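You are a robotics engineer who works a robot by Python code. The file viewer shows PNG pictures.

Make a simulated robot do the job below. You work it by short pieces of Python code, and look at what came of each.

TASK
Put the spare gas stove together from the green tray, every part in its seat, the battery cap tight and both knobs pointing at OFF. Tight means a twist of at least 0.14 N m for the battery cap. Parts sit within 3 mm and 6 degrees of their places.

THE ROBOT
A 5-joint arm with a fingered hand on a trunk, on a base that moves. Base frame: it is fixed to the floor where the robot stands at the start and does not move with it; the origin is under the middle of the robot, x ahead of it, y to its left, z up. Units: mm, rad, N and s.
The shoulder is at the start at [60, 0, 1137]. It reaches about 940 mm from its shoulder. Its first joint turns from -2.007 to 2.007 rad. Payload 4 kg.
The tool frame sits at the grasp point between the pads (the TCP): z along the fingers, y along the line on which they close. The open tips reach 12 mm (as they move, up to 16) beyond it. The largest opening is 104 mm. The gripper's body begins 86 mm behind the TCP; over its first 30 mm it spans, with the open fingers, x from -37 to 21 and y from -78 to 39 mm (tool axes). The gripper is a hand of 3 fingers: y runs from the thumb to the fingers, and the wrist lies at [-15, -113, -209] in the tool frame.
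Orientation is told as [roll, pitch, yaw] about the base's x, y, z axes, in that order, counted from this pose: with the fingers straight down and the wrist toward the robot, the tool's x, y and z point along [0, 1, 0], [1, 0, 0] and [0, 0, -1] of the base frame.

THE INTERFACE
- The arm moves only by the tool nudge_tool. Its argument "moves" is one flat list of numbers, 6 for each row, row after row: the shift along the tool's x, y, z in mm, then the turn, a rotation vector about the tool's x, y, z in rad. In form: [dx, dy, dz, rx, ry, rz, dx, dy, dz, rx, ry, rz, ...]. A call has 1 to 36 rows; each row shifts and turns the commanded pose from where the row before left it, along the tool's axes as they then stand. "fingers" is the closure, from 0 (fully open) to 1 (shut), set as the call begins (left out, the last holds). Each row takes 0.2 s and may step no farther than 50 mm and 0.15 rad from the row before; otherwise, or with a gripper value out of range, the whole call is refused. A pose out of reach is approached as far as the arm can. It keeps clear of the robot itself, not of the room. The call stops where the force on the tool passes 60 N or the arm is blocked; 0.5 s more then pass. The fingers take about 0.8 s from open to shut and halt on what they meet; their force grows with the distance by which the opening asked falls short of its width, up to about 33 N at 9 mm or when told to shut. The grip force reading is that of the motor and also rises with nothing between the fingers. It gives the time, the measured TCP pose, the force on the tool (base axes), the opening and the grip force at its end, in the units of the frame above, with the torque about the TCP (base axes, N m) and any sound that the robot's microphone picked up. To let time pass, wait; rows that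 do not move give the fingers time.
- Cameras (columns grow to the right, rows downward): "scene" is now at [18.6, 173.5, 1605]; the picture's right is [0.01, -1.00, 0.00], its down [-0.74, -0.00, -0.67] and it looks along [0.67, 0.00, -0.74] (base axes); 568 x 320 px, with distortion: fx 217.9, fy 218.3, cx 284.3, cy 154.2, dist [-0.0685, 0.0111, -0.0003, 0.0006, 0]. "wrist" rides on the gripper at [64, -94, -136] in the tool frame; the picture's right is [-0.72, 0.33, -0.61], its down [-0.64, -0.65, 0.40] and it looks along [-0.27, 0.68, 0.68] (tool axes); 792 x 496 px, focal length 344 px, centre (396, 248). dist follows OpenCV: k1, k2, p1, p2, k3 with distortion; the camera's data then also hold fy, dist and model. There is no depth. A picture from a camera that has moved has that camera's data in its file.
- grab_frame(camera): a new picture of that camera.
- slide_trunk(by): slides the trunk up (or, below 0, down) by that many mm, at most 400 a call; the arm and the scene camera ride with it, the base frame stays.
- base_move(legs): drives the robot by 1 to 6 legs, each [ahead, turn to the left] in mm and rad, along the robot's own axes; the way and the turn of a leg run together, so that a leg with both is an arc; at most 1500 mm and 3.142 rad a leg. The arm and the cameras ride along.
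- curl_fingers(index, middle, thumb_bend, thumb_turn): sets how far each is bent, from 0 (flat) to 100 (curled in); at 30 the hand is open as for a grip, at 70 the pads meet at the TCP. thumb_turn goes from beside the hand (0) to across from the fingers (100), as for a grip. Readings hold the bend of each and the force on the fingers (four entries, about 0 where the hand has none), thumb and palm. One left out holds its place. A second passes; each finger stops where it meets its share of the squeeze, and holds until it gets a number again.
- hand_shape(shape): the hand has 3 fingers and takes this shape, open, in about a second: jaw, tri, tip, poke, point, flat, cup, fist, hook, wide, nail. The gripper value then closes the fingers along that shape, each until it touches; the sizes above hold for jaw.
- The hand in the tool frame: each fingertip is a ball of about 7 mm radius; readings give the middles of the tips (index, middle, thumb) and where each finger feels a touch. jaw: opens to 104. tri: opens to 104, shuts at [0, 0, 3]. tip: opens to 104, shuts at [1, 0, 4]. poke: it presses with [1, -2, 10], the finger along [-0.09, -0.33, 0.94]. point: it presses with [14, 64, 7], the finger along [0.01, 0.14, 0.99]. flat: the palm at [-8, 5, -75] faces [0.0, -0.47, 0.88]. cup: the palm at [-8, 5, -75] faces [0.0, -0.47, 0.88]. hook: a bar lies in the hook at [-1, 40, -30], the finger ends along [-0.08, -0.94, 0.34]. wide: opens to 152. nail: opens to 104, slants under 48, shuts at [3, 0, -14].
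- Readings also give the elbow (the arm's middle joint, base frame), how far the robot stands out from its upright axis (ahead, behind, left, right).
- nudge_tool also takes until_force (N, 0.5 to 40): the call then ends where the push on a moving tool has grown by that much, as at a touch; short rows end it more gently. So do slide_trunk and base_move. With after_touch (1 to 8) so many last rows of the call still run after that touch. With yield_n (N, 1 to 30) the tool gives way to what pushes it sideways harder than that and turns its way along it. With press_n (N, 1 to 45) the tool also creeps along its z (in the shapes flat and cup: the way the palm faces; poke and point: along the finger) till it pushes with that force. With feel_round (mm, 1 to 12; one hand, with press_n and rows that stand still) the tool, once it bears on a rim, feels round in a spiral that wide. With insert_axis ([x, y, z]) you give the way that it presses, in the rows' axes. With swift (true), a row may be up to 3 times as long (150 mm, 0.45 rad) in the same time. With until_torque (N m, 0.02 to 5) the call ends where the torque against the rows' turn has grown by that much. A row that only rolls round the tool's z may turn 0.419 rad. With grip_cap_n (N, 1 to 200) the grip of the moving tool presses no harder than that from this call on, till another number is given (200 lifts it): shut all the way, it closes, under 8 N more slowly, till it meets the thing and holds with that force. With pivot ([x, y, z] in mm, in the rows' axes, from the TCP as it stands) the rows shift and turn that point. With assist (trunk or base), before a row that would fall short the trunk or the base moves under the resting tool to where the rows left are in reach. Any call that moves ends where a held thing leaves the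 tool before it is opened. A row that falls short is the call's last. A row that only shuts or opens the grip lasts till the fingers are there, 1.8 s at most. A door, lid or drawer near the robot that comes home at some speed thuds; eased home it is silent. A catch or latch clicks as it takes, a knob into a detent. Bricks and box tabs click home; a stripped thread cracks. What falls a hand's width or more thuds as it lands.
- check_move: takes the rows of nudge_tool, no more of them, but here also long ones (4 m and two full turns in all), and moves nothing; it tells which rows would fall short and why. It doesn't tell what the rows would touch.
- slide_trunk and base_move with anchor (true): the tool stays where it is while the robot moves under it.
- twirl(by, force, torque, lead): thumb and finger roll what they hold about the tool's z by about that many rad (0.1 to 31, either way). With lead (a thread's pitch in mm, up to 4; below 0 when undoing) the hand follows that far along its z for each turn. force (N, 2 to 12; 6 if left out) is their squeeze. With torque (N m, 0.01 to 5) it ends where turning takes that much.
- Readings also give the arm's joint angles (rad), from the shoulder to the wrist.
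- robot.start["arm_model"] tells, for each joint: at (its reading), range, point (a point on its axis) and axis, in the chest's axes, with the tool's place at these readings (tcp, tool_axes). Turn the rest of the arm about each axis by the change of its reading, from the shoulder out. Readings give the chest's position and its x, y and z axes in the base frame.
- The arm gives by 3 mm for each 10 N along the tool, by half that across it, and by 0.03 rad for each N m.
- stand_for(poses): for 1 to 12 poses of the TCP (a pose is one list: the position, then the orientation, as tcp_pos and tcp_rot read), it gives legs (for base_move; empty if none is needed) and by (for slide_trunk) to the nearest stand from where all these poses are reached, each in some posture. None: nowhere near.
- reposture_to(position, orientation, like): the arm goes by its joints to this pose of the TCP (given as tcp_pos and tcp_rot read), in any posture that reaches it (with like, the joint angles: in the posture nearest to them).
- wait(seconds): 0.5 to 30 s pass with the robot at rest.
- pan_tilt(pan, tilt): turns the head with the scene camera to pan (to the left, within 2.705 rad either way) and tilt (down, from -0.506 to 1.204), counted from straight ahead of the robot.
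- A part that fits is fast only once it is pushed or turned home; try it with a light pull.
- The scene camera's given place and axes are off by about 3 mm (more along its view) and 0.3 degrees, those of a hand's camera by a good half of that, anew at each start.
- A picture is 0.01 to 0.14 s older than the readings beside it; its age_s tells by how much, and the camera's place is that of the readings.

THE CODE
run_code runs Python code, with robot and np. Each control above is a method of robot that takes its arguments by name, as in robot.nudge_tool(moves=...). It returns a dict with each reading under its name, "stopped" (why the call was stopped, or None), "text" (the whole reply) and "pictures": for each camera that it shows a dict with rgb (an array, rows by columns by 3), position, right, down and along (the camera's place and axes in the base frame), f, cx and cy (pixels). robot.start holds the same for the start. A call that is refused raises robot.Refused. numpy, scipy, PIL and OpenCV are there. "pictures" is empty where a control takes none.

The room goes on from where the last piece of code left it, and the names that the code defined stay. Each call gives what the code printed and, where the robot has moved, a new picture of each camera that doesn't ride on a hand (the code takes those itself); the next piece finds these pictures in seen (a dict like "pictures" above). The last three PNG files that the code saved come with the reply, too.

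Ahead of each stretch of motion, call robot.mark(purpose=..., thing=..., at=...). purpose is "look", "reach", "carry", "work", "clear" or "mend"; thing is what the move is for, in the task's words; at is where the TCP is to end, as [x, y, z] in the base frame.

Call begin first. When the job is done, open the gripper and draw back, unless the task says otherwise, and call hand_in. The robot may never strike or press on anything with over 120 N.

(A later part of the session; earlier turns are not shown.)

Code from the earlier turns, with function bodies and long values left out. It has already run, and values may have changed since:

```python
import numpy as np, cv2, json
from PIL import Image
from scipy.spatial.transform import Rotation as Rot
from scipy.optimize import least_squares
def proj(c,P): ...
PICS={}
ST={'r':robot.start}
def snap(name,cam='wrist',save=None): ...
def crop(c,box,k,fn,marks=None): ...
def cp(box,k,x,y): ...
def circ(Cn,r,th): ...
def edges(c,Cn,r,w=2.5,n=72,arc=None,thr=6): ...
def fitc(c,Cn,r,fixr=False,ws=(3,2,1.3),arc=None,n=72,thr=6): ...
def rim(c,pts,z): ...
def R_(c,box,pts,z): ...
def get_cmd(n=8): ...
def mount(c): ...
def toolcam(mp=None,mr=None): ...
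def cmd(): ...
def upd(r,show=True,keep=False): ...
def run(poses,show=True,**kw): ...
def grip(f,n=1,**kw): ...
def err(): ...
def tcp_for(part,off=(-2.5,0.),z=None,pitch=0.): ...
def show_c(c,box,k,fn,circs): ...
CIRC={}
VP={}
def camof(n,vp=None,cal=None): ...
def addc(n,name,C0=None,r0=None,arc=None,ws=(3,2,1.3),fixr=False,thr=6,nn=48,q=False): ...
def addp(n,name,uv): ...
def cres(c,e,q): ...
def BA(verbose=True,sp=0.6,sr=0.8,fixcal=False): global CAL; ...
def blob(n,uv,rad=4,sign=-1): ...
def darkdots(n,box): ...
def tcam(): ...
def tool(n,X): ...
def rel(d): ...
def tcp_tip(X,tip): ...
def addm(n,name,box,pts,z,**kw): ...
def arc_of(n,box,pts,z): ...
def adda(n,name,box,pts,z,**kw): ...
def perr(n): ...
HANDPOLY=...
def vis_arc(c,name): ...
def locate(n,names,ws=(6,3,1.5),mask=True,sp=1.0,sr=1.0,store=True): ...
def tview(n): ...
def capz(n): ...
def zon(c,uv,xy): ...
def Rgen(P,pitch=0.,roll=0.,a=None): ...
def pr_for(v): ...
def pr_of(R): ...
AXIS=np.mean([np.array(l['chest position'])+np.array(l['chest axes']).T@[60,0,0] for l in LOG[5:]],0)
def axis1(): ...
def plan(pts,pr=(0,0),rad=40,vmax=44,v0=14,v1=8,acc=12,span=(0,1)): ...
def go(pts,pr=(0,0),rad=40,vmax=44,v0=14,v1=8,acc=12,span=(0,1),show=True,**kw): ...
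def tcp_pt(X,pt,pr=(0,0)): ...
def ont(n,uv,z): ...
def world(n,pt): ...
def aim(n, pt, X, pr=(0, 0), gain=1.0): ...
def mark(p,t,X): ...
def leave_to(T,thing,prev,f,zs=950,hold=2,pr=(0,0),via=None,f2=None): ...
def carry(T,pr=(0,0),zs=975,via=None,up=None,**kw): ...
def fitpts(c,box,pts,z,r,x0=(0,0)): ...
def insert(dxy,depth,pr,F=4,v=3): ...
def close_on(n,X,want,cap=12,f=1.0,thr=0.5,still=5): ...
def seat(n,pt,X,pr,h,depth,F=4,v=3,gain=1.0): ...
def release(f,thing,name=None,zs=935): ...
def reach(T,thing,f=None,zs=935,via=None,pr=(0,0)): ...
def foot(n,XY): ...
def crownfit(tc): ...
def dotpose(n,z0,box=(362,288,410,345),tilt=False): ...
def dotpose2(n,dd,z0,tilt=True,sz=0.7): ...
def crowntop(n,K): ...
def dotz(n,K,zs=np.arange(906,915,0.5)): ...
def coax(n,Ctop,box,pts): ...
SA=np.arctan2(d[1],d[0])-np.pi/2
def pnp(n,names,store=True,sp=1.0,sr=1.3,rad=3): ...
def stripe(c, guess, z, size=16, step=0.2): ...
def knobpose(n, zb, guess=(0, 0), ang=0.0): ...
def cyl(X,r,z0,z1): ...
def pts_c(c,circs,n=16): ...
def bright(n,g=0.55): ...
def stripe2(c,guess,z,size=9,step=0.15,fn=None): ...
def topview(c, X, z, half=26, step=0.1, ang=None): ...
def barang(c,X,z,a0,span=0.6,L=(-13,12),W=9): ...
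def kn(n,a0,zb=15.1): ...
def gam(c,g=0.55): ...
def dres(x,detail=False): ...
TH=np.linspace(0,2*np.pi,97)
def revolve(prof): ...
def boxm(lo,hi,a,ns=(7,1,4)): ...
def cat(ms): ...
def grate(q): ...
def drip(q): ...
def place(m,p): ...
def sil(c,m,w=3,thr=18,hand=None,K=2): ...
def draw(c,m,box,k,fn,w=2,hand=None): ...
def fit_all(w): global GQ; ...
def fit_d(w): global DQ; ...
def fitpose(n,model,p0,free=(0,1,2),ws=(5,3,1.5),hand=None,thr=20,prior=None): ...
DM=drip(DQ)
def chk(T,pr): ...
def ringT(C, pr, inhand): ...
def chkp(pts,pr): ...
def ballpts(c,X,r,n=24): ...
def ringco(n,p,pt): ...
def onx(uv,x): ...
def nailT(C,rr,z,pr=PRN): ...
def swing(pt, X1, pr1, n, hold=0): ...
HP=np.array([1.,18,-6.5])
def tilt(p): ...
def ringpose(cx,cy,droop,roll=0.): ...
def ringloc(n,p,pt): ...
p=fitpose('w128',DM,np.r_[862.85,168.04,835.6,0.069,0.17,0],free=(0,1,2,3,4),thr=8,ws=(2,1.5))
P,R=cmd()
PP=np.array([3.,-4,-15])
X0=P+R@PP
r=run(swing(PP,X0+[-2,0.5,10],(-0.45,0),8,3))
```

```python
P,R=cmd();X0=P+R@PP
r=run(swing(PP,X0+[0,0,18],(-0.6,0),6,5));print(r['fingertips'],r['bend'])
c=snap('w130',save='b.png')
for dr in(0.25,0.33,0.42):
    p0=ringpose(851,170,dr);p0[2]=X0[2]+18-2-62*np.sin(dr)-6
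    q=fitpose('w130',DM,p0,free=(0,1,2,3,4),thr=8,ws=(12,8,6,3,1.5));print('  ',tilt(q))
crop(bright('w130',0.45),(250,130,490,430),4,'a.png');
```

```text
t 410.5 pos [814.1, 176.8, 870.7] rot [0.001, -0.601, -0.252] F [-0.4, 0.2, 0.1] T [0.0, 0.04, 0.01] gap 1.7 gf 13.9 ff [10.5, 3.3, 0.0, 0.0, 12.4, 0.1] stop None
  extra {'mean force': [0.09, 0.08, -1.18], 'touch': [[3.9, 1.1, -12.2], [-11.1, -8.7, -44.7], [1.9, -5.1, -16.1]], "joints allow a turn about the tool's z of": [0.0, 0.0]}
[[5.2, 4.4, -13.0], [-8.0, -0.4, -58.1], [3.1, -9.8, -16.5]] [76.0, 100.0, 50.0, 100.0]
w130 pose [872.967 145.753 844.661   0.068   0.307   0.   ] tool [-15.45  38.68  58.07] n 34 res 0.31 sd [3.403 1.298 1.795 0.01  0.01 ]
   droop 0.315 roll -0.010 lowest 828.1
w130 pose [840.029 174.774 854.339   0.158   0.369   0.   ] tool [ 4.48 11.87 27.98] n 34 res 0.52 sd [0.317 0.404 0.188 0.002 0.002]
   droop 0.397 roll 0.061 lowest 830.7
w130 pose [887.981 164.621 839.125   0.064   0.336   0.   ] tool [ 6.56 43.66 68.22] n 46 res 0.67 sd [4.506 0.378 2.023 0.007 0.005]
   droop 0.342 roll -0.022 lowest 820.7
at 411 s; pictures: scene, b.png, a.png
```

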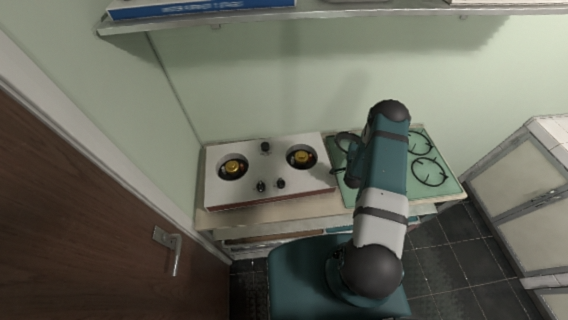

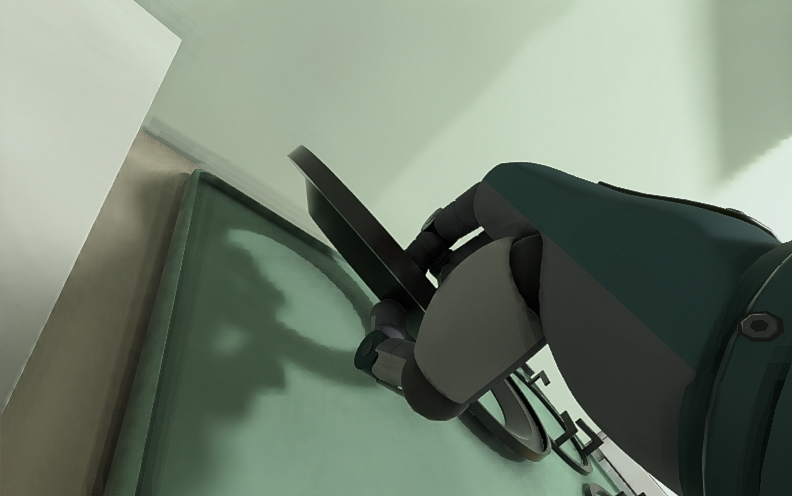

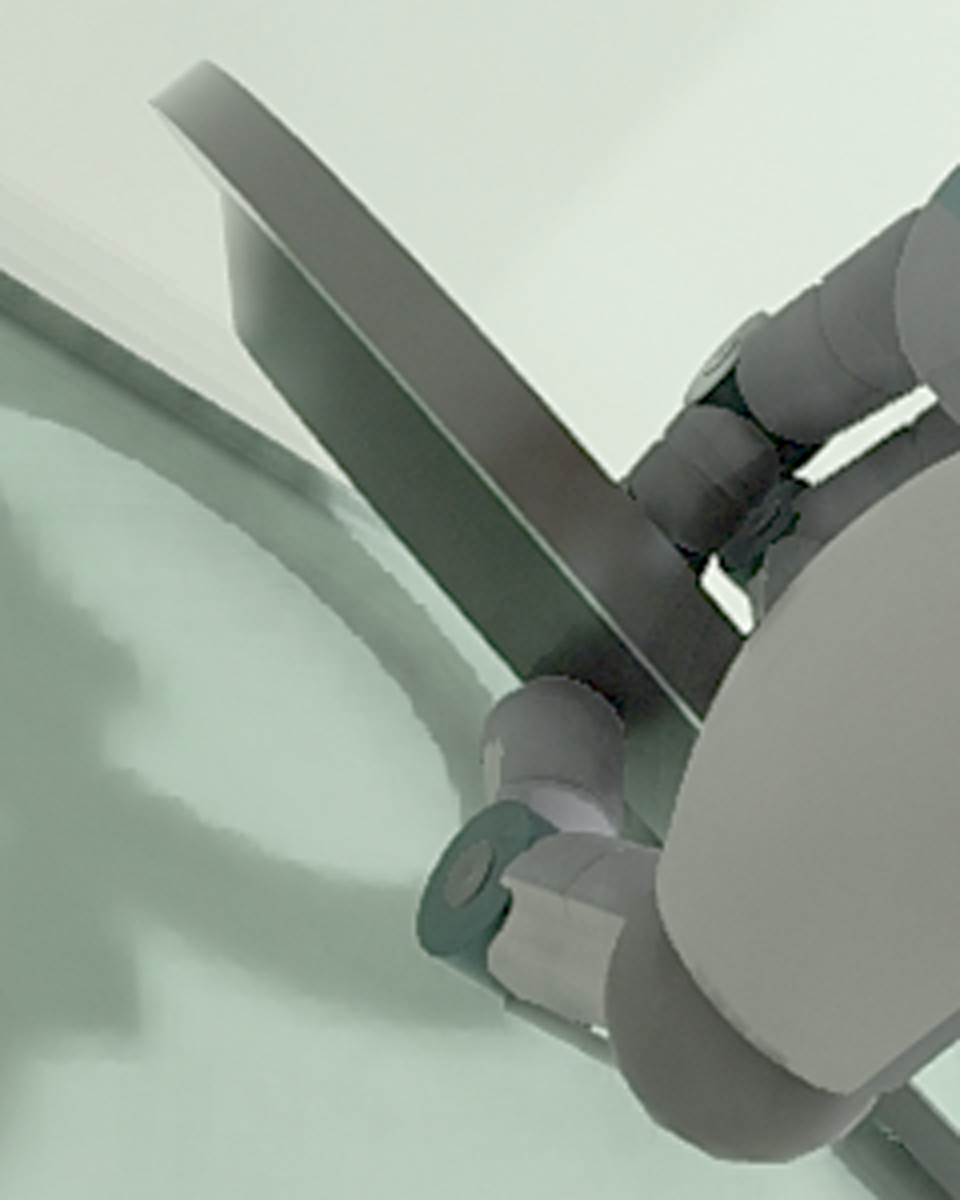

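```python
def p2R(p): return Rot.from_rotvec([p[3],p[4],0]).as_matrix()@Rot.from_euler('z',p[5]).as_matrix()
def R2p(X,R):
    n=R[:,2];ax=np.cross([0,0,1.],n);s=np.linalg.norm(ax);v=ax/max(s,1e-9)*np.arctan2(s,n[2]);Rz=Rot.from_rotvec(v).as_matrix().T@R
    return np.r_[X,v[:2],np.arctan2(Rz[1,0],Rz[0,0])]
def inhand(n,p):
    P,R=camof(n)['tcp'];return R.T@(p[:3]-P),R.T@p2R(p)
def outhand(PR,ih):
    P,R=PR;return R2p(P+R@ih[0],R@ih[1])
p129=np.r_[851.3,170.2,843.8,0.117,0.277,0]
ih=inhand('w129',p129);p0=outhand(camof('w130')['tcp'],ih)
def drip2(q):
    ro,zt,zb,rh,rb,rc=q
    return revolve([(rh,0),(rb,0),(rc,zb),(ro,zb),(ro,zt),(ro-3.7,zt),(ro-3.7,zb+3),(72,zb+3),(rh,1.8)])
DQ2=np.array([88.2,20.4,11.8,52.1,54,73.5])
def fitring(n,p0,q0,freeq=(),ws=(12,8,5,3,1.5),thr=8,hand=None,pin=None):
    c=camof(n);p=np.array(p0,float);q=np.array(q0,float);fq=list(freeq);sc=np.array([1,1,1,.01,.01])
    for w in ws:
        I,Q,N=sil(c,place(drip2(q),p),w,thr=thr,hand=hand)
        def f(x):
            pp=np.r_[x[:5]*sc,p[5]];qq=q.copy();qq[fq]=x[5:]
            ex=[] if pin is None else pin(pp)
            return np.r_[((proj(c,place(drip2(qq),pp)[1][I])-Q)*N).sum(1)/0.4,(x[:5]-np.array(p0[:5])/sc)/10,(x[5:]-np.array(q0)[fq])/2,ex]
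        o=least_squares(f,np.r_[p[:5]/sc,q[fq]],loss='cauchy');p[:5]=o.x[:5]*sc;q[fq]=o.x[5:]
    sd=np.sqrt(np.diag(np.linalg.inv(o.jac.T@o.jac)))
    print(n,'pose',p.round(3),'tool',tool(n,p[:3]).round(1),'n',len(I),'res',round(np.median(np.abs(o.fun))*0.4,2),'sd',sd.round(1),q.round(1) if fq else '',tilt(p))
    return p,q
p,q=fitring('w130',p0,DQ2,freeq=(2,4,5));p,q=fitring('w130',p,q,freeq=(1,2,4,5),ws=(2,1.5))
print([ringloc('w130',p,t) for t in ST['r']['fingertips']],[ringloc('w130',p,t) for t in ST['r']['touch'] if t])
draw(camof('w130'),place(drip2(q),p),(270,130,460,360),5,'a.png');
```

```text
w130 pose [859.22  176.125 873.426   0.114   0.084   0.001] tool [10.6 37.7 22.6] n 98 res 0.31 sd [6.6 1.5 1.6 0.3 0.8 0.4 0.3 2. ] [88.2 20.4 14.5 52.1 52.2 73.5] droop 0.110 roll 0.089 lowest 865.9
w130 pose [876.795 172.119 869.088   0.115   0.071   0.001] tool [11.1 50.1 36.3] n 94 res 0.27 sd [10.   2.6  2.7  0.3  1.   1.   0.7  0.4  2. ] [88.2 21.2 16.6 52.1 52.1 73.5] droop 0.097 roll 0.094 lowest 861.9
[(66.9, 8.9), (100.6, 41.4), (80.2, 2.7)] [(69.1, 6.3), (99.2, 26.2), (76.5, 5.5)]
at 411 s; pictures: a.png
```

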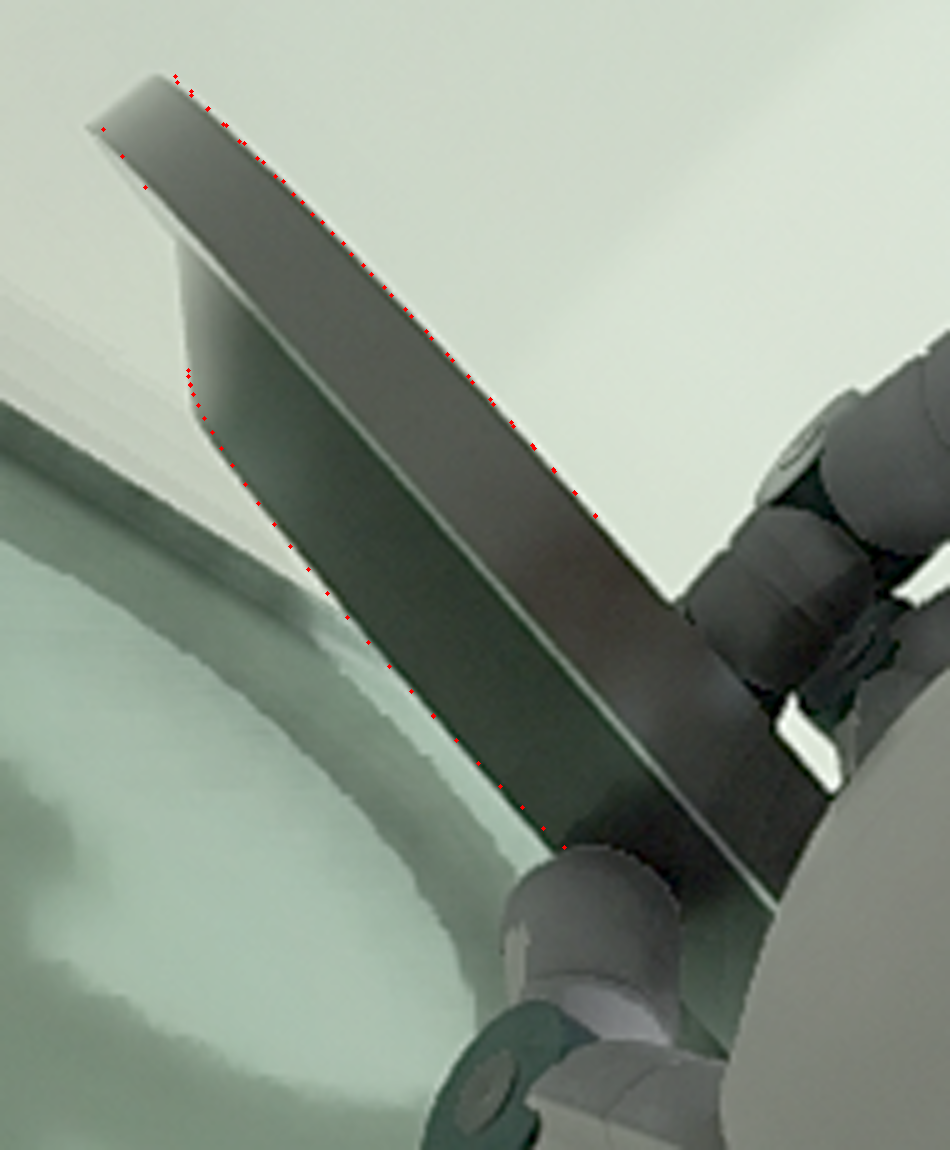

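```python
B=((270,130),5);c=camof('w130');thh=np.linspace(0,2*np.pi,1500)
def cdist(c,p,r_,z,uv):
    X=np.c_[r_*np.cos(thh),r_*np.sin(thh),np.full(len(thh),z)]@p2R(p).T+p[:3];u=proj(c,X)
    d=np.linalg.norm(u[None]-np.array(uv)[:,None],axis=2);i=d.argmin(1);t=u[(i+1)%len(u)]-u[i-1];t/=np.linalg.norm(t,axis=1)[:,None];e=np.array(uv)-u[i]
    return e[:,0]*t[:,1]-e[:,1]*t[:,0]
def lp(n,p,pt):
    X=p2R(p).T@(world(n,pt)-p[:3]);return np.hypot(X[0],X[1]),X[2]
top=[cp(*B,*u) for u in[(170,78),(210,112),(300,200),(450,357),(600,522),(675,607),(780,735),(828,792)]]
bot=[cp(*B,*u) for u in[(110,150),(250,298),(450,528),(650,763),(770,903)]]
base=[cp(*B,*u) for u in[(205,428),(290,545),(400,678),(500,788),(555,850)]]
def ends(c,p,r_,z):
    X=np.c_[r_*np.cos(thh),r_*np.sin(thh),np.full(len(thh),z)]@p2R(p).T+p[:3];u=proj(c,X);return (u@np.array([-0.67,-0.74])).max()
e_top,e_bot,e_base=[np.array(cp(*B,*u))@[-0.67,-0.74] for u in[(157,74),(85,127),(194,408)]]
T_=ST['r']['touch']
def f(x):
    p=np.r_[x[:3],x[3:5]/100,0];zt,zb,rb=x[5:8]
    ri,zi=lp('w130',p,T_[0]);rt,zt_=lp('w130',p,T_[2])
    return np.r_[cdist(c,p,88.2,zt,top)/0.4,cdist(c,p,88.2,zb,bot)/0.4,cdist(c,p,rb,0,base)/0.4,(ends(c,p,88.2,zt)-e_top)/0.4,(ends(c,p,88.2,zb)-e_bot)/0.4,(ends(c,p,rb,0)-e_base)/0.6,
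      ((zi-1.8-(ri-52.1)*0.65)*0.84)/1.2,((zt_-(rt-53)*0.6)*0.85)/1.2,(zt-20.4)/0.5,(zb-12.3)/1,(rb-53)/1]
o=least_squares(f,np.r_[p0[:3],p0[3:5]*100,20.4,12,53],loss='soft_l1',diff_step=1e-4);x=o.x;p=np.r_[x[:3],x[3:5]/100,0]
print(x.round(2),o.fun.round(1),np.sqrt(np.diag(np.linalg.inv(o.jac.T@o.jac))).round(1));print(tool('w130',p[:3]),tilt(p))
print([np.round(lp('w130',p,t),1) for t in ST['r']['fingertips']],[np.round(lp('w130',p,t),1) for t in T_])
DQ2=np.array([88.2,x[5],x[6],52.1,x[7],72]);m=place(drip2(DQ2),p)
mk=np.vstack([proj(c,(np.c_[r_*np.cos(TH),r_*np.sin(TH),0*TH+z])@p2R(p).T+p[:3]) for r_,z in((88.2,x[5]),(88.2,x[6]),(72,x[6]),(x[7],0))])
crop(gam(c),(270,130,460,360),5,'a.png',mk);p130=p.copy();IH=inhand('w130',p)
```

```text
[855.39 166.11 870.82  12.13  13.59  22.64  12.52  59.33] [-0.5  1.   1.8  0.8 -2.2 -4.3 -2.8 -0.5  1.1  7.   9.5  2.2 -2.9 -0.6  0.8  0.1  0.1 -1.3  2.9 -2.5 -0.1  1.3 -1.   4.5  0.2  6.3] [3.4 0.8 1.  0.3 0.3 0.5 0.4 0.9]
[-0.079 35.243 24.021] droop 0.162 roll 0.084 lowest 861.1
[array([48.2,  5. ]), array([82.7, 35.2]), array([60.6, -2.1])] [array([49.9,  2.2]), array([79.8, 20.1]), array([56.9,  0.9])]
at 411 s; pictures: a.png
```

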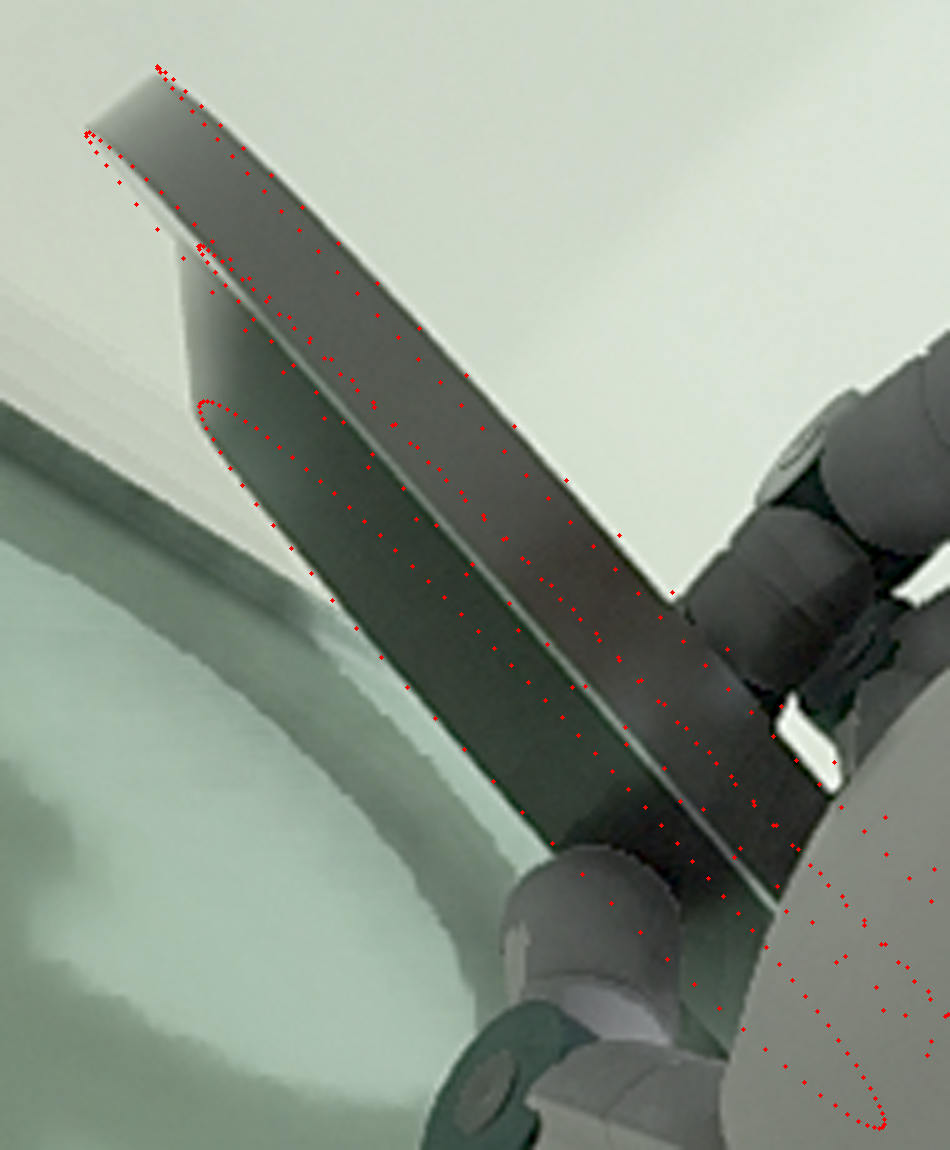

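```python
def cdist2(c,p,r_,z,uv,mode):
    X=np.c_[r_*np.cos(thh),r_*np.sin(thh),np.full(len(thh),z)]@p2R(p).T+p[:3];u=proj(c,X);Cn=p2R(p)@[0,0,z]+p[:3]
    A_=np.array([0.67,0.74]);N_=np.array([0.74,-0.67]);s=u@A_;t=u@N_;near=((c['position']-X)*(X-Cn)).sum(1)>0;uv=np.array(uv);out=[]
    for m_ in(near,~near):
        k=np.argsort(s[m_]);out.append(np.interp(uv@A_,s[m_][k],t[m_][k])-uv@N_)
    return out[0] if mode=='near' else np.minimum(*out)
def f(x):
    p=np.r_[x[:3],x[3:5]/100,0];zt,zb,rb=x[5:8]
    ri,zi=lp('w130',p,T_[0]);rt,zt_=lp('w130',p,T_[2])
    return np.r_[cdist2(c,p,88.2,zt,top,'near')/0.4,cdist2(c,p,88.2,zb,bot,'near')/0.4,cdist2(c,p,rb,0,base,'low')/0.4,(ends(c,p,88.2,zt)-e_top)/0.4,(ends(c,p,88.2,zb)-e_bot)/0.4,(ends(c,p,rb,0)-e_base)/0.6,
      ((zi-1.8-(ri-52.1)*0.65)*0.84)/1.5,((zt_-(rt-rb)*0.7)*0.8)/1.5,(zt-20.4)/0.5,(zb-12.3)/1,(rb-54)/3]
for dx in(0,8):
    o=least_squares(f,np.r_[p0[:3]+[dx,0,0],p0[3:5]*100,20.4,12,54],loss='soft_l1',diff_step=1e-4);x=o.x;p=np.r_[x[:3],x[3:5]/100,0]
    print(x.round(2),o.fun.round(1),np.sqrt(np.diag(np.linalg.inv(o.jac.T@o.jac))).round(1));print(tool('w130',p[:3]),tilt(p))
print([np.round(lp('w130',p,t),1) for t in ST['r']['fingertips']],[np.round(lp('w130',p,t),1) for t in T_])
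DQ2=np.array([88.2,x[5],x[6],52.1,x[7],73.5])
mk=np.vstack([proj(c,(np.c_[r_*np.cos(TH),r_*np.sin(TH),0*TH+z])@p2R(p).T+p[:3]) for r_,z in((88.2,x[5]),(88.2,x[6]),(73.5,x[6]),(x[7],0))])
crop(gam(c),(270,130,460,360),5,'a.png',mk);p130=p.copy();IH=inhand('w130',p)
```

```text
Traceback (most recent call last):
  File "code174", line 13, in <module>
    o=least_squares(f,np.r_[p0[:3]+[dx,0,0],p0[3:5]*100,20.4,12,54],loss='soft_l1',diff_step=1e-4);x=o.x;p=np.r_[x[:3],x[3:5]/100,0]
  File "code174", line 10, in f
    return np.r_[cdist2(c,p,88.2,zt,top,'near')/0.4,cdist2(c,p,88.2,zb,bot,'near')/0.4,cdist2(c,p,rb,0,base,'low')/0.4,(ends(c,p,88.2,zt)-e_top)/0.4,(ends(c,p,88.2,zb)-e_bot)/0.4,(ends(c,p,rb,0)-e_base)/0.6,
                                                                                       ~~~~~~^^^^^^^^^^^^^^^^^^^^^
  File "code174", line 5, in cdist2
    k=np.argsort(s[m_]);out.append(np.interp(uv@A_,s[m_][k],t[m_][k])-uv@N_)
                                   ~~~~~~~~~^^^^^^^^^^^^^^^^^^^^^^^^^
ValueError: array of sample points is empty
at 411 s; pictures: none, as the robot has not moved
```

```python
for dx in(0,8):
    x0=np.r_[p0[:3]+[dx,0,0],p0[3:5]*100,20.4,12,54];w_=np.array([25,25,25,15,15,3,4,8])
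    o=least_squares(lambda d:f(x0+d),np.zeros(8),loss='soft_l1',bounds=(-w_,w_),diff_step=None,jac='3-point');x=x0+o.x;p=np.r_[x[:3],x[3:5]/100,0]
    print(x.round(2),o.fun.round(1),np.sqrt(np.diag(np.linalg.inv(o.jac.T@o.jac))).round(1));print(tool('w130',p[:3]),tilt(p))
print([np.round(lp('w130',p,t),1) for t in ST['r']['fingertips']],[np.round(lp('w130',p,t),1) for t in T_])
DQ2=np.array([88.2,x[5],x[6],52.1,x[7],73.5])
mk=np.vstack([proj(c,(np.c_[r_*np.cos(TH),r_*np.sin(TH),0*TH+z])@p2R(p).T+p[:3]) for r_,z in((88.2,x[5]),(88.2,x[6]),(73.5,x[6]),(x[7],0))])
crop(gam(c),(270,130,460,360),5,'a.png',mk);p130=p.copy();IH=inhand('w130',p)
```

```text
[860.08 167.54 864.88  20.33  17.71  20.58  11.56  57.27] [-1.2 -0.1  0.7  0.4 -0.4 -0.8  0.5  0.3  0.8 -0.9 -0.3  0.5  0.  -0.1  1.7  1.5 -1.1 -1.7  1.3 -0.6 -0.   0.2 -0.5  0.4 -0.7  1.1] [1.8 0.3 0.7 0.6 0.6 0.3 0.3 0.5]
[ 2.462 35.341 31.288] droop 0.222 roll 0.153 lowest 850.6
[860.08 167.54 864.88  20.33  17.71  20.58  11.56  57.27] [-1.2 -0.1  0.7  0.4 -0.4 -0.8  0.5  0.3  0.8 -0.9 -0.3  0.5  0.  -0.1  1.7  1.5 -1.1 -1.7  1.3 -0.6 -0.   0.2 -0.5  0.4 -0.7  1.1] [1.8 0.3 0.7 0.6 0.6 0.3 0.3 0.5]
[ 2.462 35.341 31.288] droop 0.222 roll 0.153 lowest 850.6
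[array([53.7,  6.8]), array([90.1, 35.6]), array([65.7, -0.8])] [array([55.2,  4.1]), array([86.3, 21. ]), array([62.2,  2.5])]
at 411 s; pictures: a.png
```

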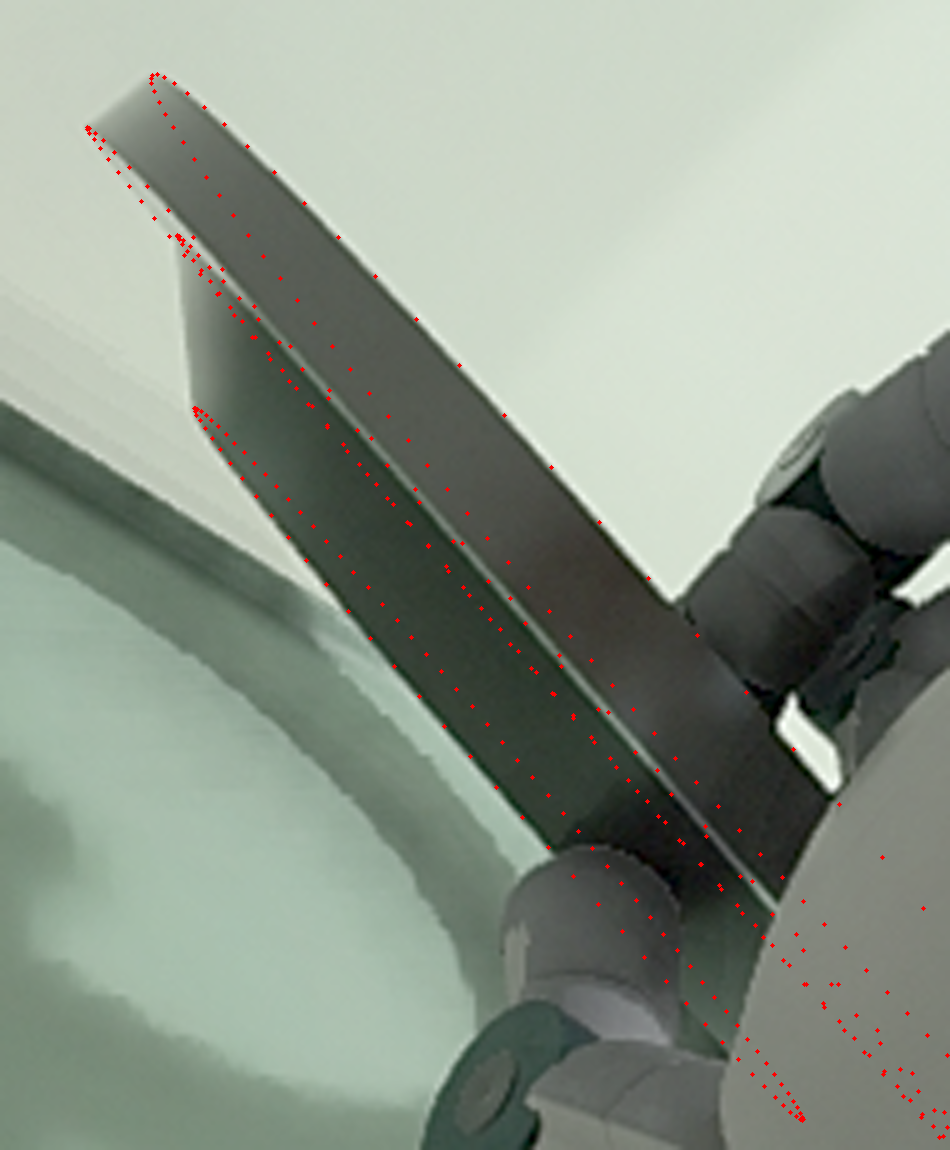

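```python
WL=CIRC['wellL'][:2].copy();WRc=CIRC['wellR'][:2].copy();DM=drip2(DQ2)
# the ring point that stayed put in the hand while the hand was tilted
ihA=inhand('w128',np.r_[862.84,168.04,835.64,0.069,0.17,0]);ihB=IH
def ringpt(ih,rr,z):
    n=ih[1][:,2];u=np.array([1.0+0,-4,-15])-ih[0];u-=n*(u@n);u/=np.linalg.norm(u);return ih[0]+u*rr+n*z
o=least_squares(lambda x:(ringpt(ihA,*x)-ringpt(ihB,*x))[1:],[60,5]);print(o.x,ringpt(ihA,*o.x),ringpt(ihB,*o.x))
PRC=(-0.52,0.)
T=tcp_pt(np.r_[WL,925],IH[0],PRC);q=outhand((T,Rgen(T,*PRC)),IH);print(T,place(DM,q)[1][:,2].min())
mark('carry','drip tray',T-[0,0,25])
P=cmd()[0]
r=go([[P[0]-10,P[1]+2,975],[T[0],T[1],975],T],pr=PRC,rad=[40,18],vmax=38,v0=5,v1=4,acc=7,span=(0.5,0.9));print(r['fingertips'])
c=snap('w131',save='a.png');s=snap('s131','scene');crop(s,(190,120,320,220),8,'b.png');
```

```text
[58.499  5.939] [  1.209  -0.156 -15.55 ] [  0.554  -0.156 -15.55 ]
[662.259 691.47  934.592] 905.9528152823377
t 415.4 pos [662.1, 692.1, 933.4] rot [0.003, -0.521, 0.73] F [-0.5, 0.4, -1.1] T [-0.04, 0.04, 0.02] gap 1.1 gf 14.0 ff [11.9, 3.6, 0.0, 0.0, 13.4, 0.0] stop None
  extra {'touch': [[5.4, 0.4, -10.5], [-9.5, -8.5, -44.3], [2.6, -4.7, -16.6]], "joints allow a turn about the tool's z of": [0.0, 0.0]}
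[[6.1, 5.5, -14.0], [-8.0, -0.4, -58.1], [3.1, -9.8, -16.5]]
at 415 s; pictures: scene, a.png, b.png
```

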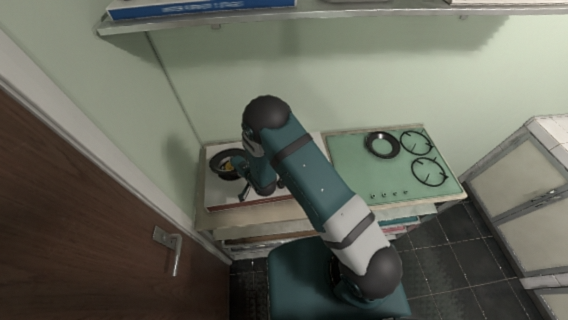

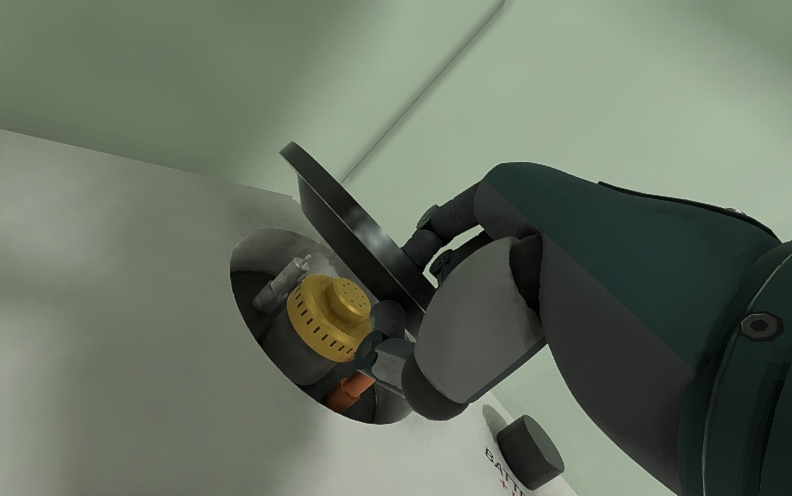

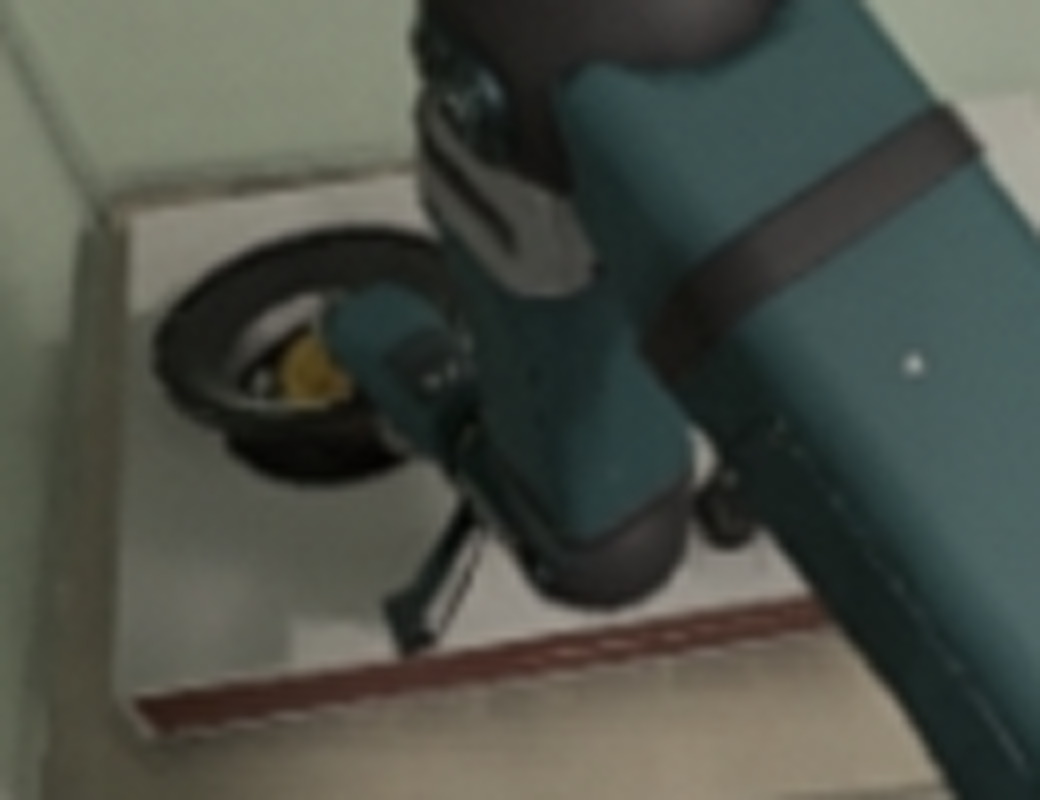

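```python
c=locate('w131',['wellL','floorL','bcapt'],mask=True)
crop(gam(c),(265,130,455,360),5,'a.png');
```

```text
w131 corr [ 1.649  0.286  0.672 -0.964  0.111 -0.018] wellL:41/44 floorL:23/39 | true-cmd [ 1.489  0.917 -0.52 ]
at 415 s; pictures: a.png
```

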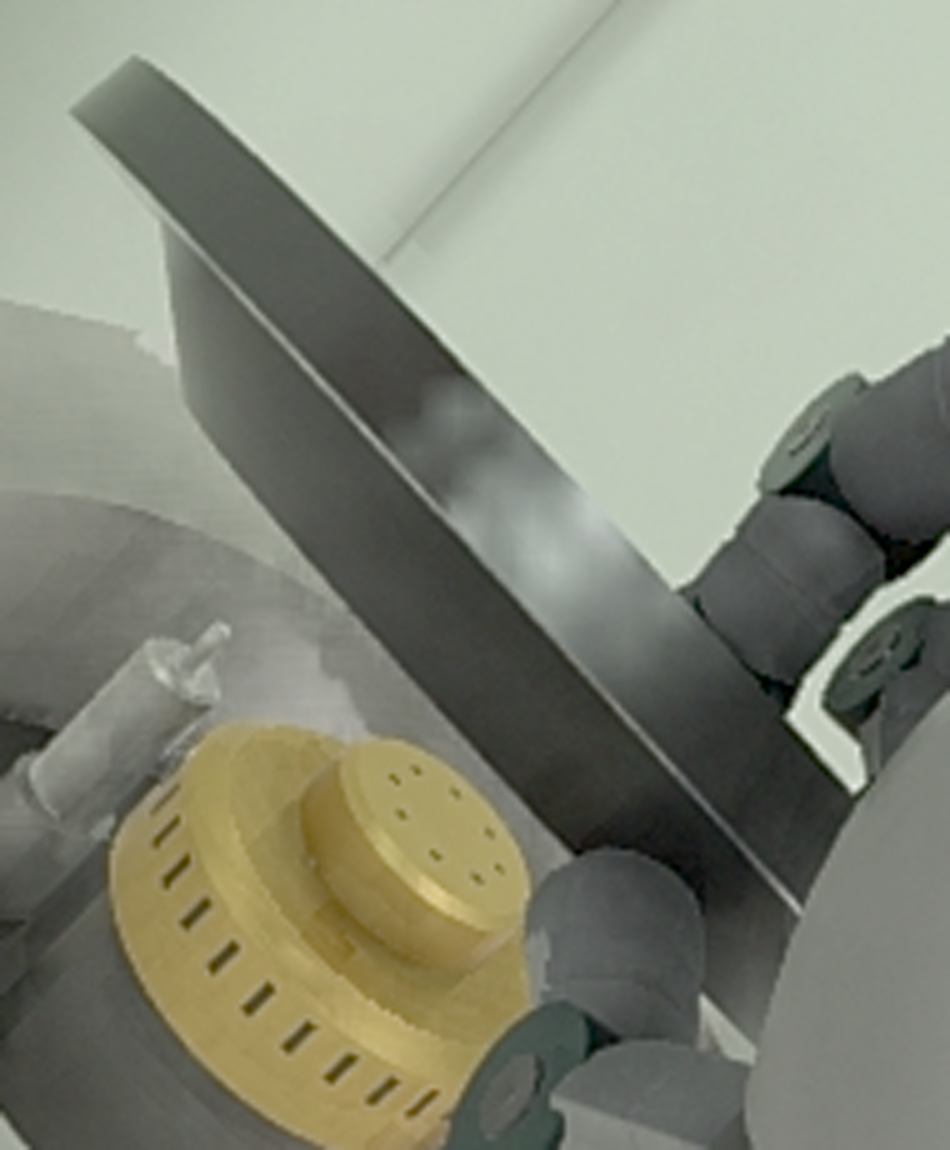

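```python
def sidefit(n,B,top,bot,base,en,p0,T_):
    c=camof(n);top,bot,base=[[cp(*B,*u) for u in L] for L in(top,bot,base)];e=[np.array(cp(*B,*u))@[-0.67,-0.74] for u in en];zt,zb,rb=20.6,11.6,57.3
    def f(x):
        p=np.r_[x[:3],x[3:5]/100,0];ri,zi=lp(n,p,T_[0]);rt,zt_=lp(n,p,T_[2])
        return np.r_[cdist2(c,p,88.2,zt,top,'near')/0.4,cdist2(c,p,88.2,zb,bot,'near')/0.4,cdist2(c,p,rb,0,base,'low')/0.4,(ends(c,p,88.2,zt)-e[0])/0.4,(ends(c,p,88.2,zb)-e[1])/0.4,(ends(c,p,rb,0)-e[2])/0.6,
          ((zi-1.8-(ri-52.1)*0.65)*0.84)/1.5,((zt_-(rt-rb)*0.7)*0.8)/1.5]
    x0=np.r_[p0[:3],p0[3:5]*100];w_=np.array([25,25,25,20,20]);o=least_squares(lambda d:f(x0+d),np.zeros(5),loss='soft_l1',bounds=(-w_,w_),jac='3-point');x=x0+o.x;p=np.r_[x[:3],x[3:5]/100,0]
    print(p.round(3),o.fun.round(1),np.sqrt(np.diag(np.linalg.inv(o.jac.T@o.jac))).round(1));print('tool',tool(n,p[:3]),tilt(p),[np.round(lp(n,p,t),1) for t in T_ if t]);return p
p0=outhand(c['tcp'],IH)
p=sidefit('w131',((265,130),5),[(150,62),(220,112),(300,180),(385,264),(500,398),(620,530),(680,592),(785,715),(852,792)],[(110,150),(170,220),(300,358),(440,510),(620,708),(795,908)],[(220,455),(300,550),(400,667),(480,762),(560,845)],[(135,54),(70,111),(186,405)],p0,ST['r']['touch'])
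IH2=inhand('w131',p);print('off well',p[:2]-WL)
s=PICS['s131'];mk=np.vstack([proj(s,(np.c_[r_*np.cos(TH[::3]),r_*np.sin(TH[::3]),0*TH[::3]+z])@p2R(p).T+p[:3]) for r_,z in((88.2,20.6),)]+[proj(s,circ(CIRC['wellL'][:3],74.9,TH[::3]))])
crop(gam(s),(195,135,275,195),12,'b.png',mk);
```

```text
[691.334 724.832 925.201  -0.106   0.322   0.   ] [ 0.7 -1.5 -4.2 -4.6  0.2  0.8 -0.7  0.6  0.4 -0.2  2.1  1.1  0.3 -0.7  0.   0.9 -0.2 -0.3  1.  -1.  -0.9  0.4  1.2  1.2  1.5] [0.7 0.9 0.6 0.2 0.5]
tool [ 5.702 32.202 28.687] droop 0.310 roll 0.136 lowest 906.2 [array([50.4,  2.9]), array([82.3, 20.9]), array([58.4,  3.6])]
off well [-3.664  0.65 ]
at 415 s; pictures: b.png
```

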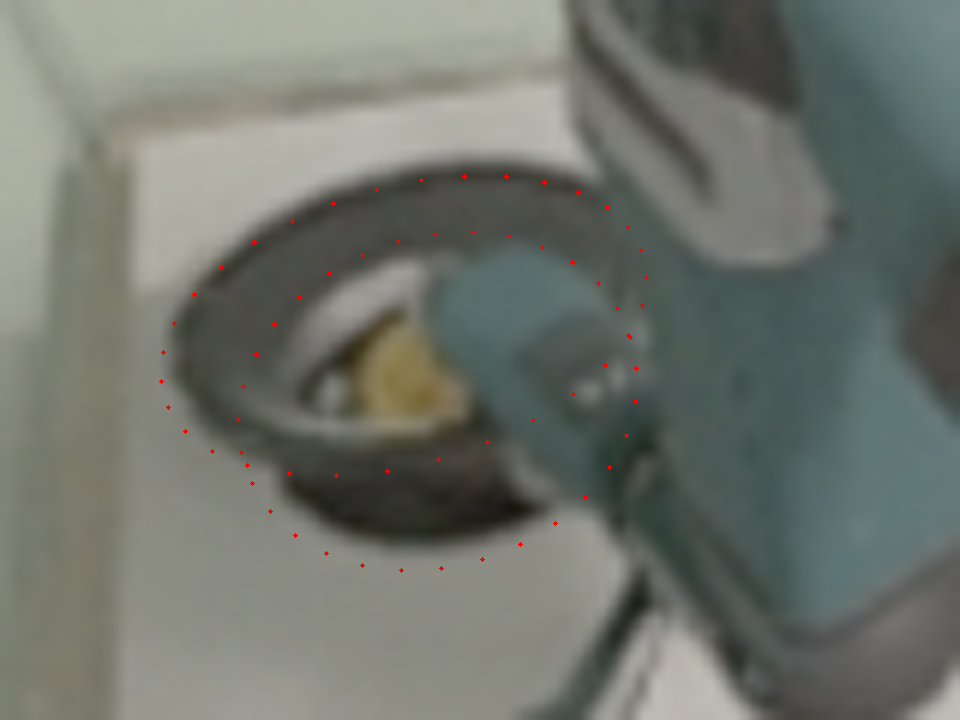

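```python
PV=np.array([5.5,-0.2,-15.5])
def pinchX(W,tau,rr=57.,z=5.5,fwd=0.):
    d=W-AXIS[:2];yaw=np.arctan2(d[1],d[0])-0.03;hh=np.array([np.cos(yaw),np.sin(yaw)]);ds=-(rr+88.2);dz=z-11.6
    return np.r_[W+hh*(88.2+ds*np.cos(tau)+dz*np.sin(tau)+fwd),895.3-ds*np.sin(tau)+dz*np.cos(tau)]
P,R=cmd();err=world('w131',PV)-(P+R@PV);print(err,world('w131',PV),pinchX(WL,0.31))
r=run(swing(PV,pinchX(WL,0.29)-0.6*err,(-0.49,0),5,0));print(r['fingertips'])
r=run(swing(PV,pinchX(WL,0.23)-0.6*err,(-0.2,0),7,0),grip_cap_n=5,fingers=1.0);print(r['fingertips'])
c=snap('w132',save='a.png');c=locate('w132',['wellL','bcapt'],mask=True,store=False)
def ringon(W,tau):
    R=cmd()[1];hh=R[:2,1]/np.linalg.norm(R[:2,1]);return np.r_[W+hh*(88.2*(1-np.cos(tau))-11.6*np.sin(tau)),895.3+88.2*np.sin(tau)-11.6*np.cos(tau),tau*np.array([-hh[1],hh[0]]),0]
p,_=fitring('w132',ringon(WL,0.23),DQ2,ws=(10,6,3,1.5));print(p[:2]-WL)
draw(c,place(DM,p),(240,90,480,430),3,'b.png');
```

```text
[ 1.504  0.897 -0.511] [654.229 691.197 947.433] [656.31  689.528 933.785]
t 416.9 pos [664.5, 689.3, 917.2] rot [-0.005, -0.492, 0.73] F [-0.3, 0.3, -0.9] T [0.01, 0.0, 0.0] gap 1.1 gf 13.8 ff [13.1, 2.4, 0.0, 0.0, 12.6, 0.0] stop None
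  extra {'touch': [[5.3, -0.5, -10.5], [-8.8, -7.5, -35.6], [2.5, -4.9, -16.1]], "joints allow a turn about the tool's z of": [0.0, 0.0]}
[[6.1, 5.5, -14.0], [-8.0, -0.4, -58.1], [3.1, -9.8, -16.5]]
t 418.7 pos [659.5, 685.6, 907.9] rot [-0.002, -0.203, 0.725] F [0.4, 0.0, 0.1] T [0.0, -0.07, 0.01] gap 2.1 gf 5.1 ff [5.3, 0.1, 0.0, 0.0, 4.6, 0.0] stop None
  extra {'touch': [[4.9, 0.8, -11.9], None, [3.0, -7.0, -16.9]], "joints allow a turn about the tool's z of": [0.0, 0.0]}
[[3.1, 5.6, -15.3], [-9.2, -3.0, -58.0], [3.1, -12.1, -14.2]]
w132 corr [ 5.683  2.766 -6.642 -0.266  0.402  0.006] wellL:26/34 | true-cmd [ 5.63   3.063 -6.36 ]
w132 pose [698.882 723.48  898.871  -0.204   0.148   0.   ] tool [ 4.  47.  12.1] n 80 res 0.15 sd [0.4 0.4 0.4 0.2 0.1]  droop 0.246 roll -0.054 lowest 884.6
[ 3.883 -0.701]
at 419 s; pictures: scene, a.png, b.png
```

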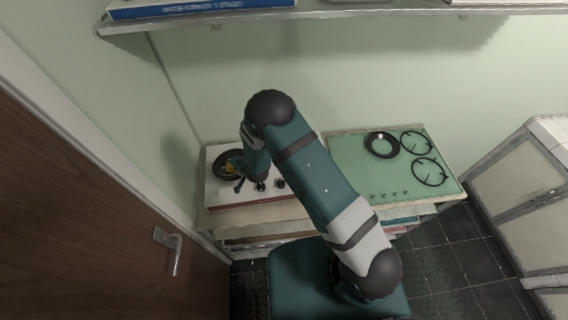

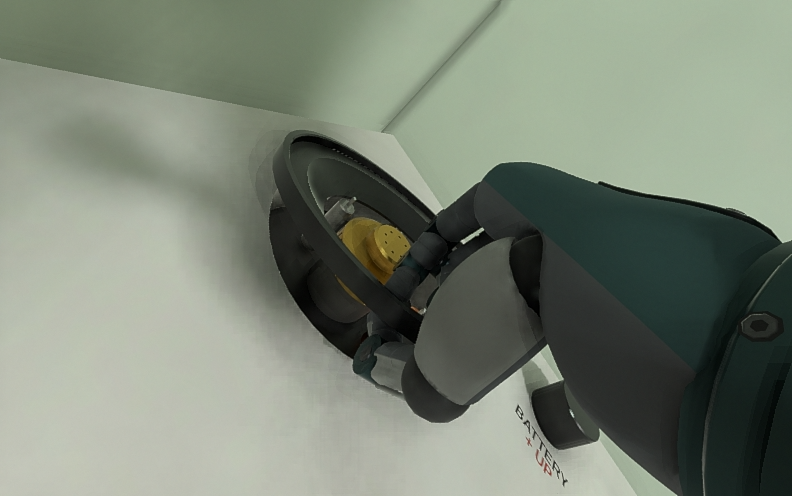

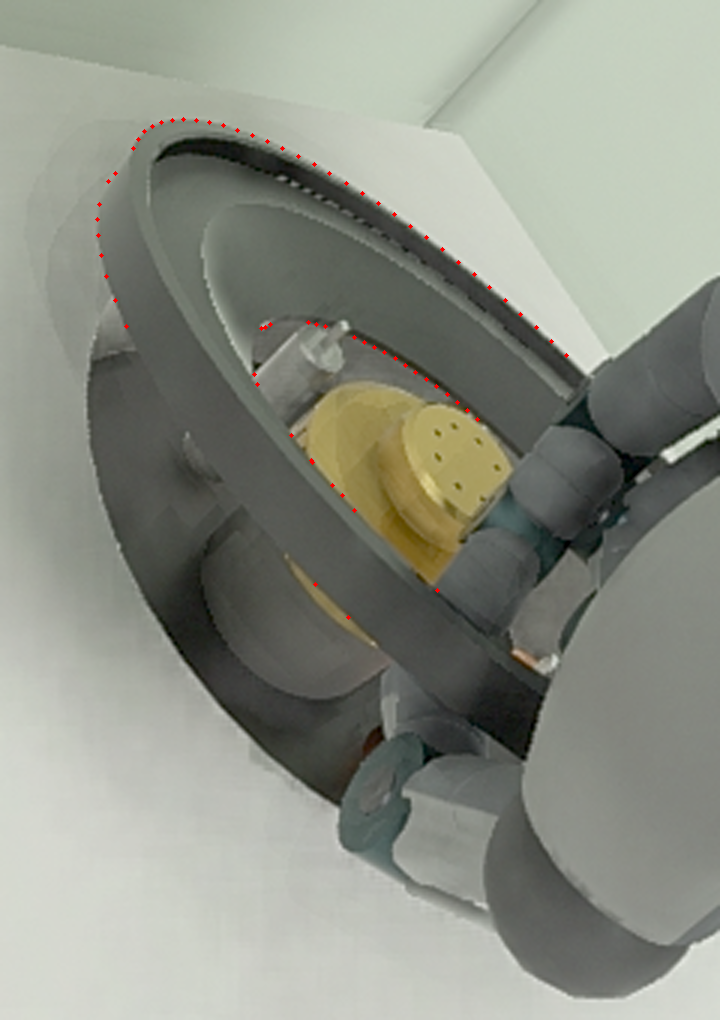

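```python
def locate2(n,items,ws=(4,2.5,1.5),hand=None,sp=1.0,sr=1.0,excl=None):
    # items: (centre, r, arc or None); excl: polygon of pixels to leave out
    vp=np.zeros(6);hp=HANDPOLY if hand is None else hand
    for w_ in ws:
        c=camof(n,vp);E_=[]
        for C_,r_,arc in items:
            e=edges(c,C_,r_,w_,48,arc,5)
            if len(e): e=e[[cv2.pointPolygonTest(hp,(float(u),float(v)),False)<0 and (excl is None or cv2.pointPolygonTest(excl,(float(u),float(v)),True)<-3) for u,v in e]]
            if len(e)>=5:E_.append((e,np.r_[C_,r_]))
        f=lambda x:np.concatenate([cres(camof(n,x),e,q)/0.5 for e,q in E_]+[np.repeat(x/np.array([sp]*3+[sr]*3),4)*0.9])
        o=least_squares(f,vp,loss='cauchy',f_scale=1.5);vp=o.x
    VP[n]=vp;c=camof(n);cm=PICS[n]['rd'].get('cmd')
    print(n,'corr',vp.round(2),[(len(e),round(float(np.median(np.abs(cres(c,e,q)))),2)) for e,q in E_],'true-cmd',None if cm is None else (c['tcp'][0]-cm[0]).round(1));return c
def hull(c,m): return cv2.convexHull(proj(c,m[1]).astype(np.float32))
ex=hull(camof('w132'),place(DM,p));VP.pop('w132')
c=locate2('w132',[(CIRC['wellL'][:3],74.9,(0.76+0.9,0.76+2.9)),(CIRC['bcapb'][:3],CIRC['bcapb'][3],(2.6,4.6))],excl=ex)
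p,_=fitring('w132',p-np.r_[4,2,-6,0,0,0],DQ2,ws=(6,3,1.5));print(p[:2]-WL)
def lowskirt(p): return place(revolve([(88.2,11.6),(88.2,11.7)]),p)[1][:,2].min()
print('skirt low',lowskirt(p),[np.round(lp('w132',p,t),1) for t in ST['r']['fingertips']])
mk=np.vstack([proj(c,circ(np.r_[WL,895.3],74.9,TH[::2])),proj(c,circ(np.r_[WL,911.5],15,TH[::6])),proj(c,[np.r_[WL+s_*42*np.array([-np.sin(SA),np.cos(SA)]),904] for s_ in(1,-1)])])
crop(gam(c),(255,120,455,380),4,'b.png',mk);
```

```text
w132 corr [ 0.77 -0.36  0.34  0.03  0.01 -0.04] [(28, 0.12)] true-cmd [ 0.7 -0.1  0.6]
w132 pose [694.016 720.425 905.801  -0.203   0.147   0.   ] tool [ 4.  47.1 12.2] n 78 res 0.11 sd [0.4 0.4 0.4 0.2 0.1]  droop 0.245 roll -0.054 lowest 891.6
[-0.983 -3.757]
skirt low 895.1438122415924 [array([49.3,  6.7]), array([77.1, 40.8]), array([64.8, -1.9])]
at 419 s; pictures: b.png
```

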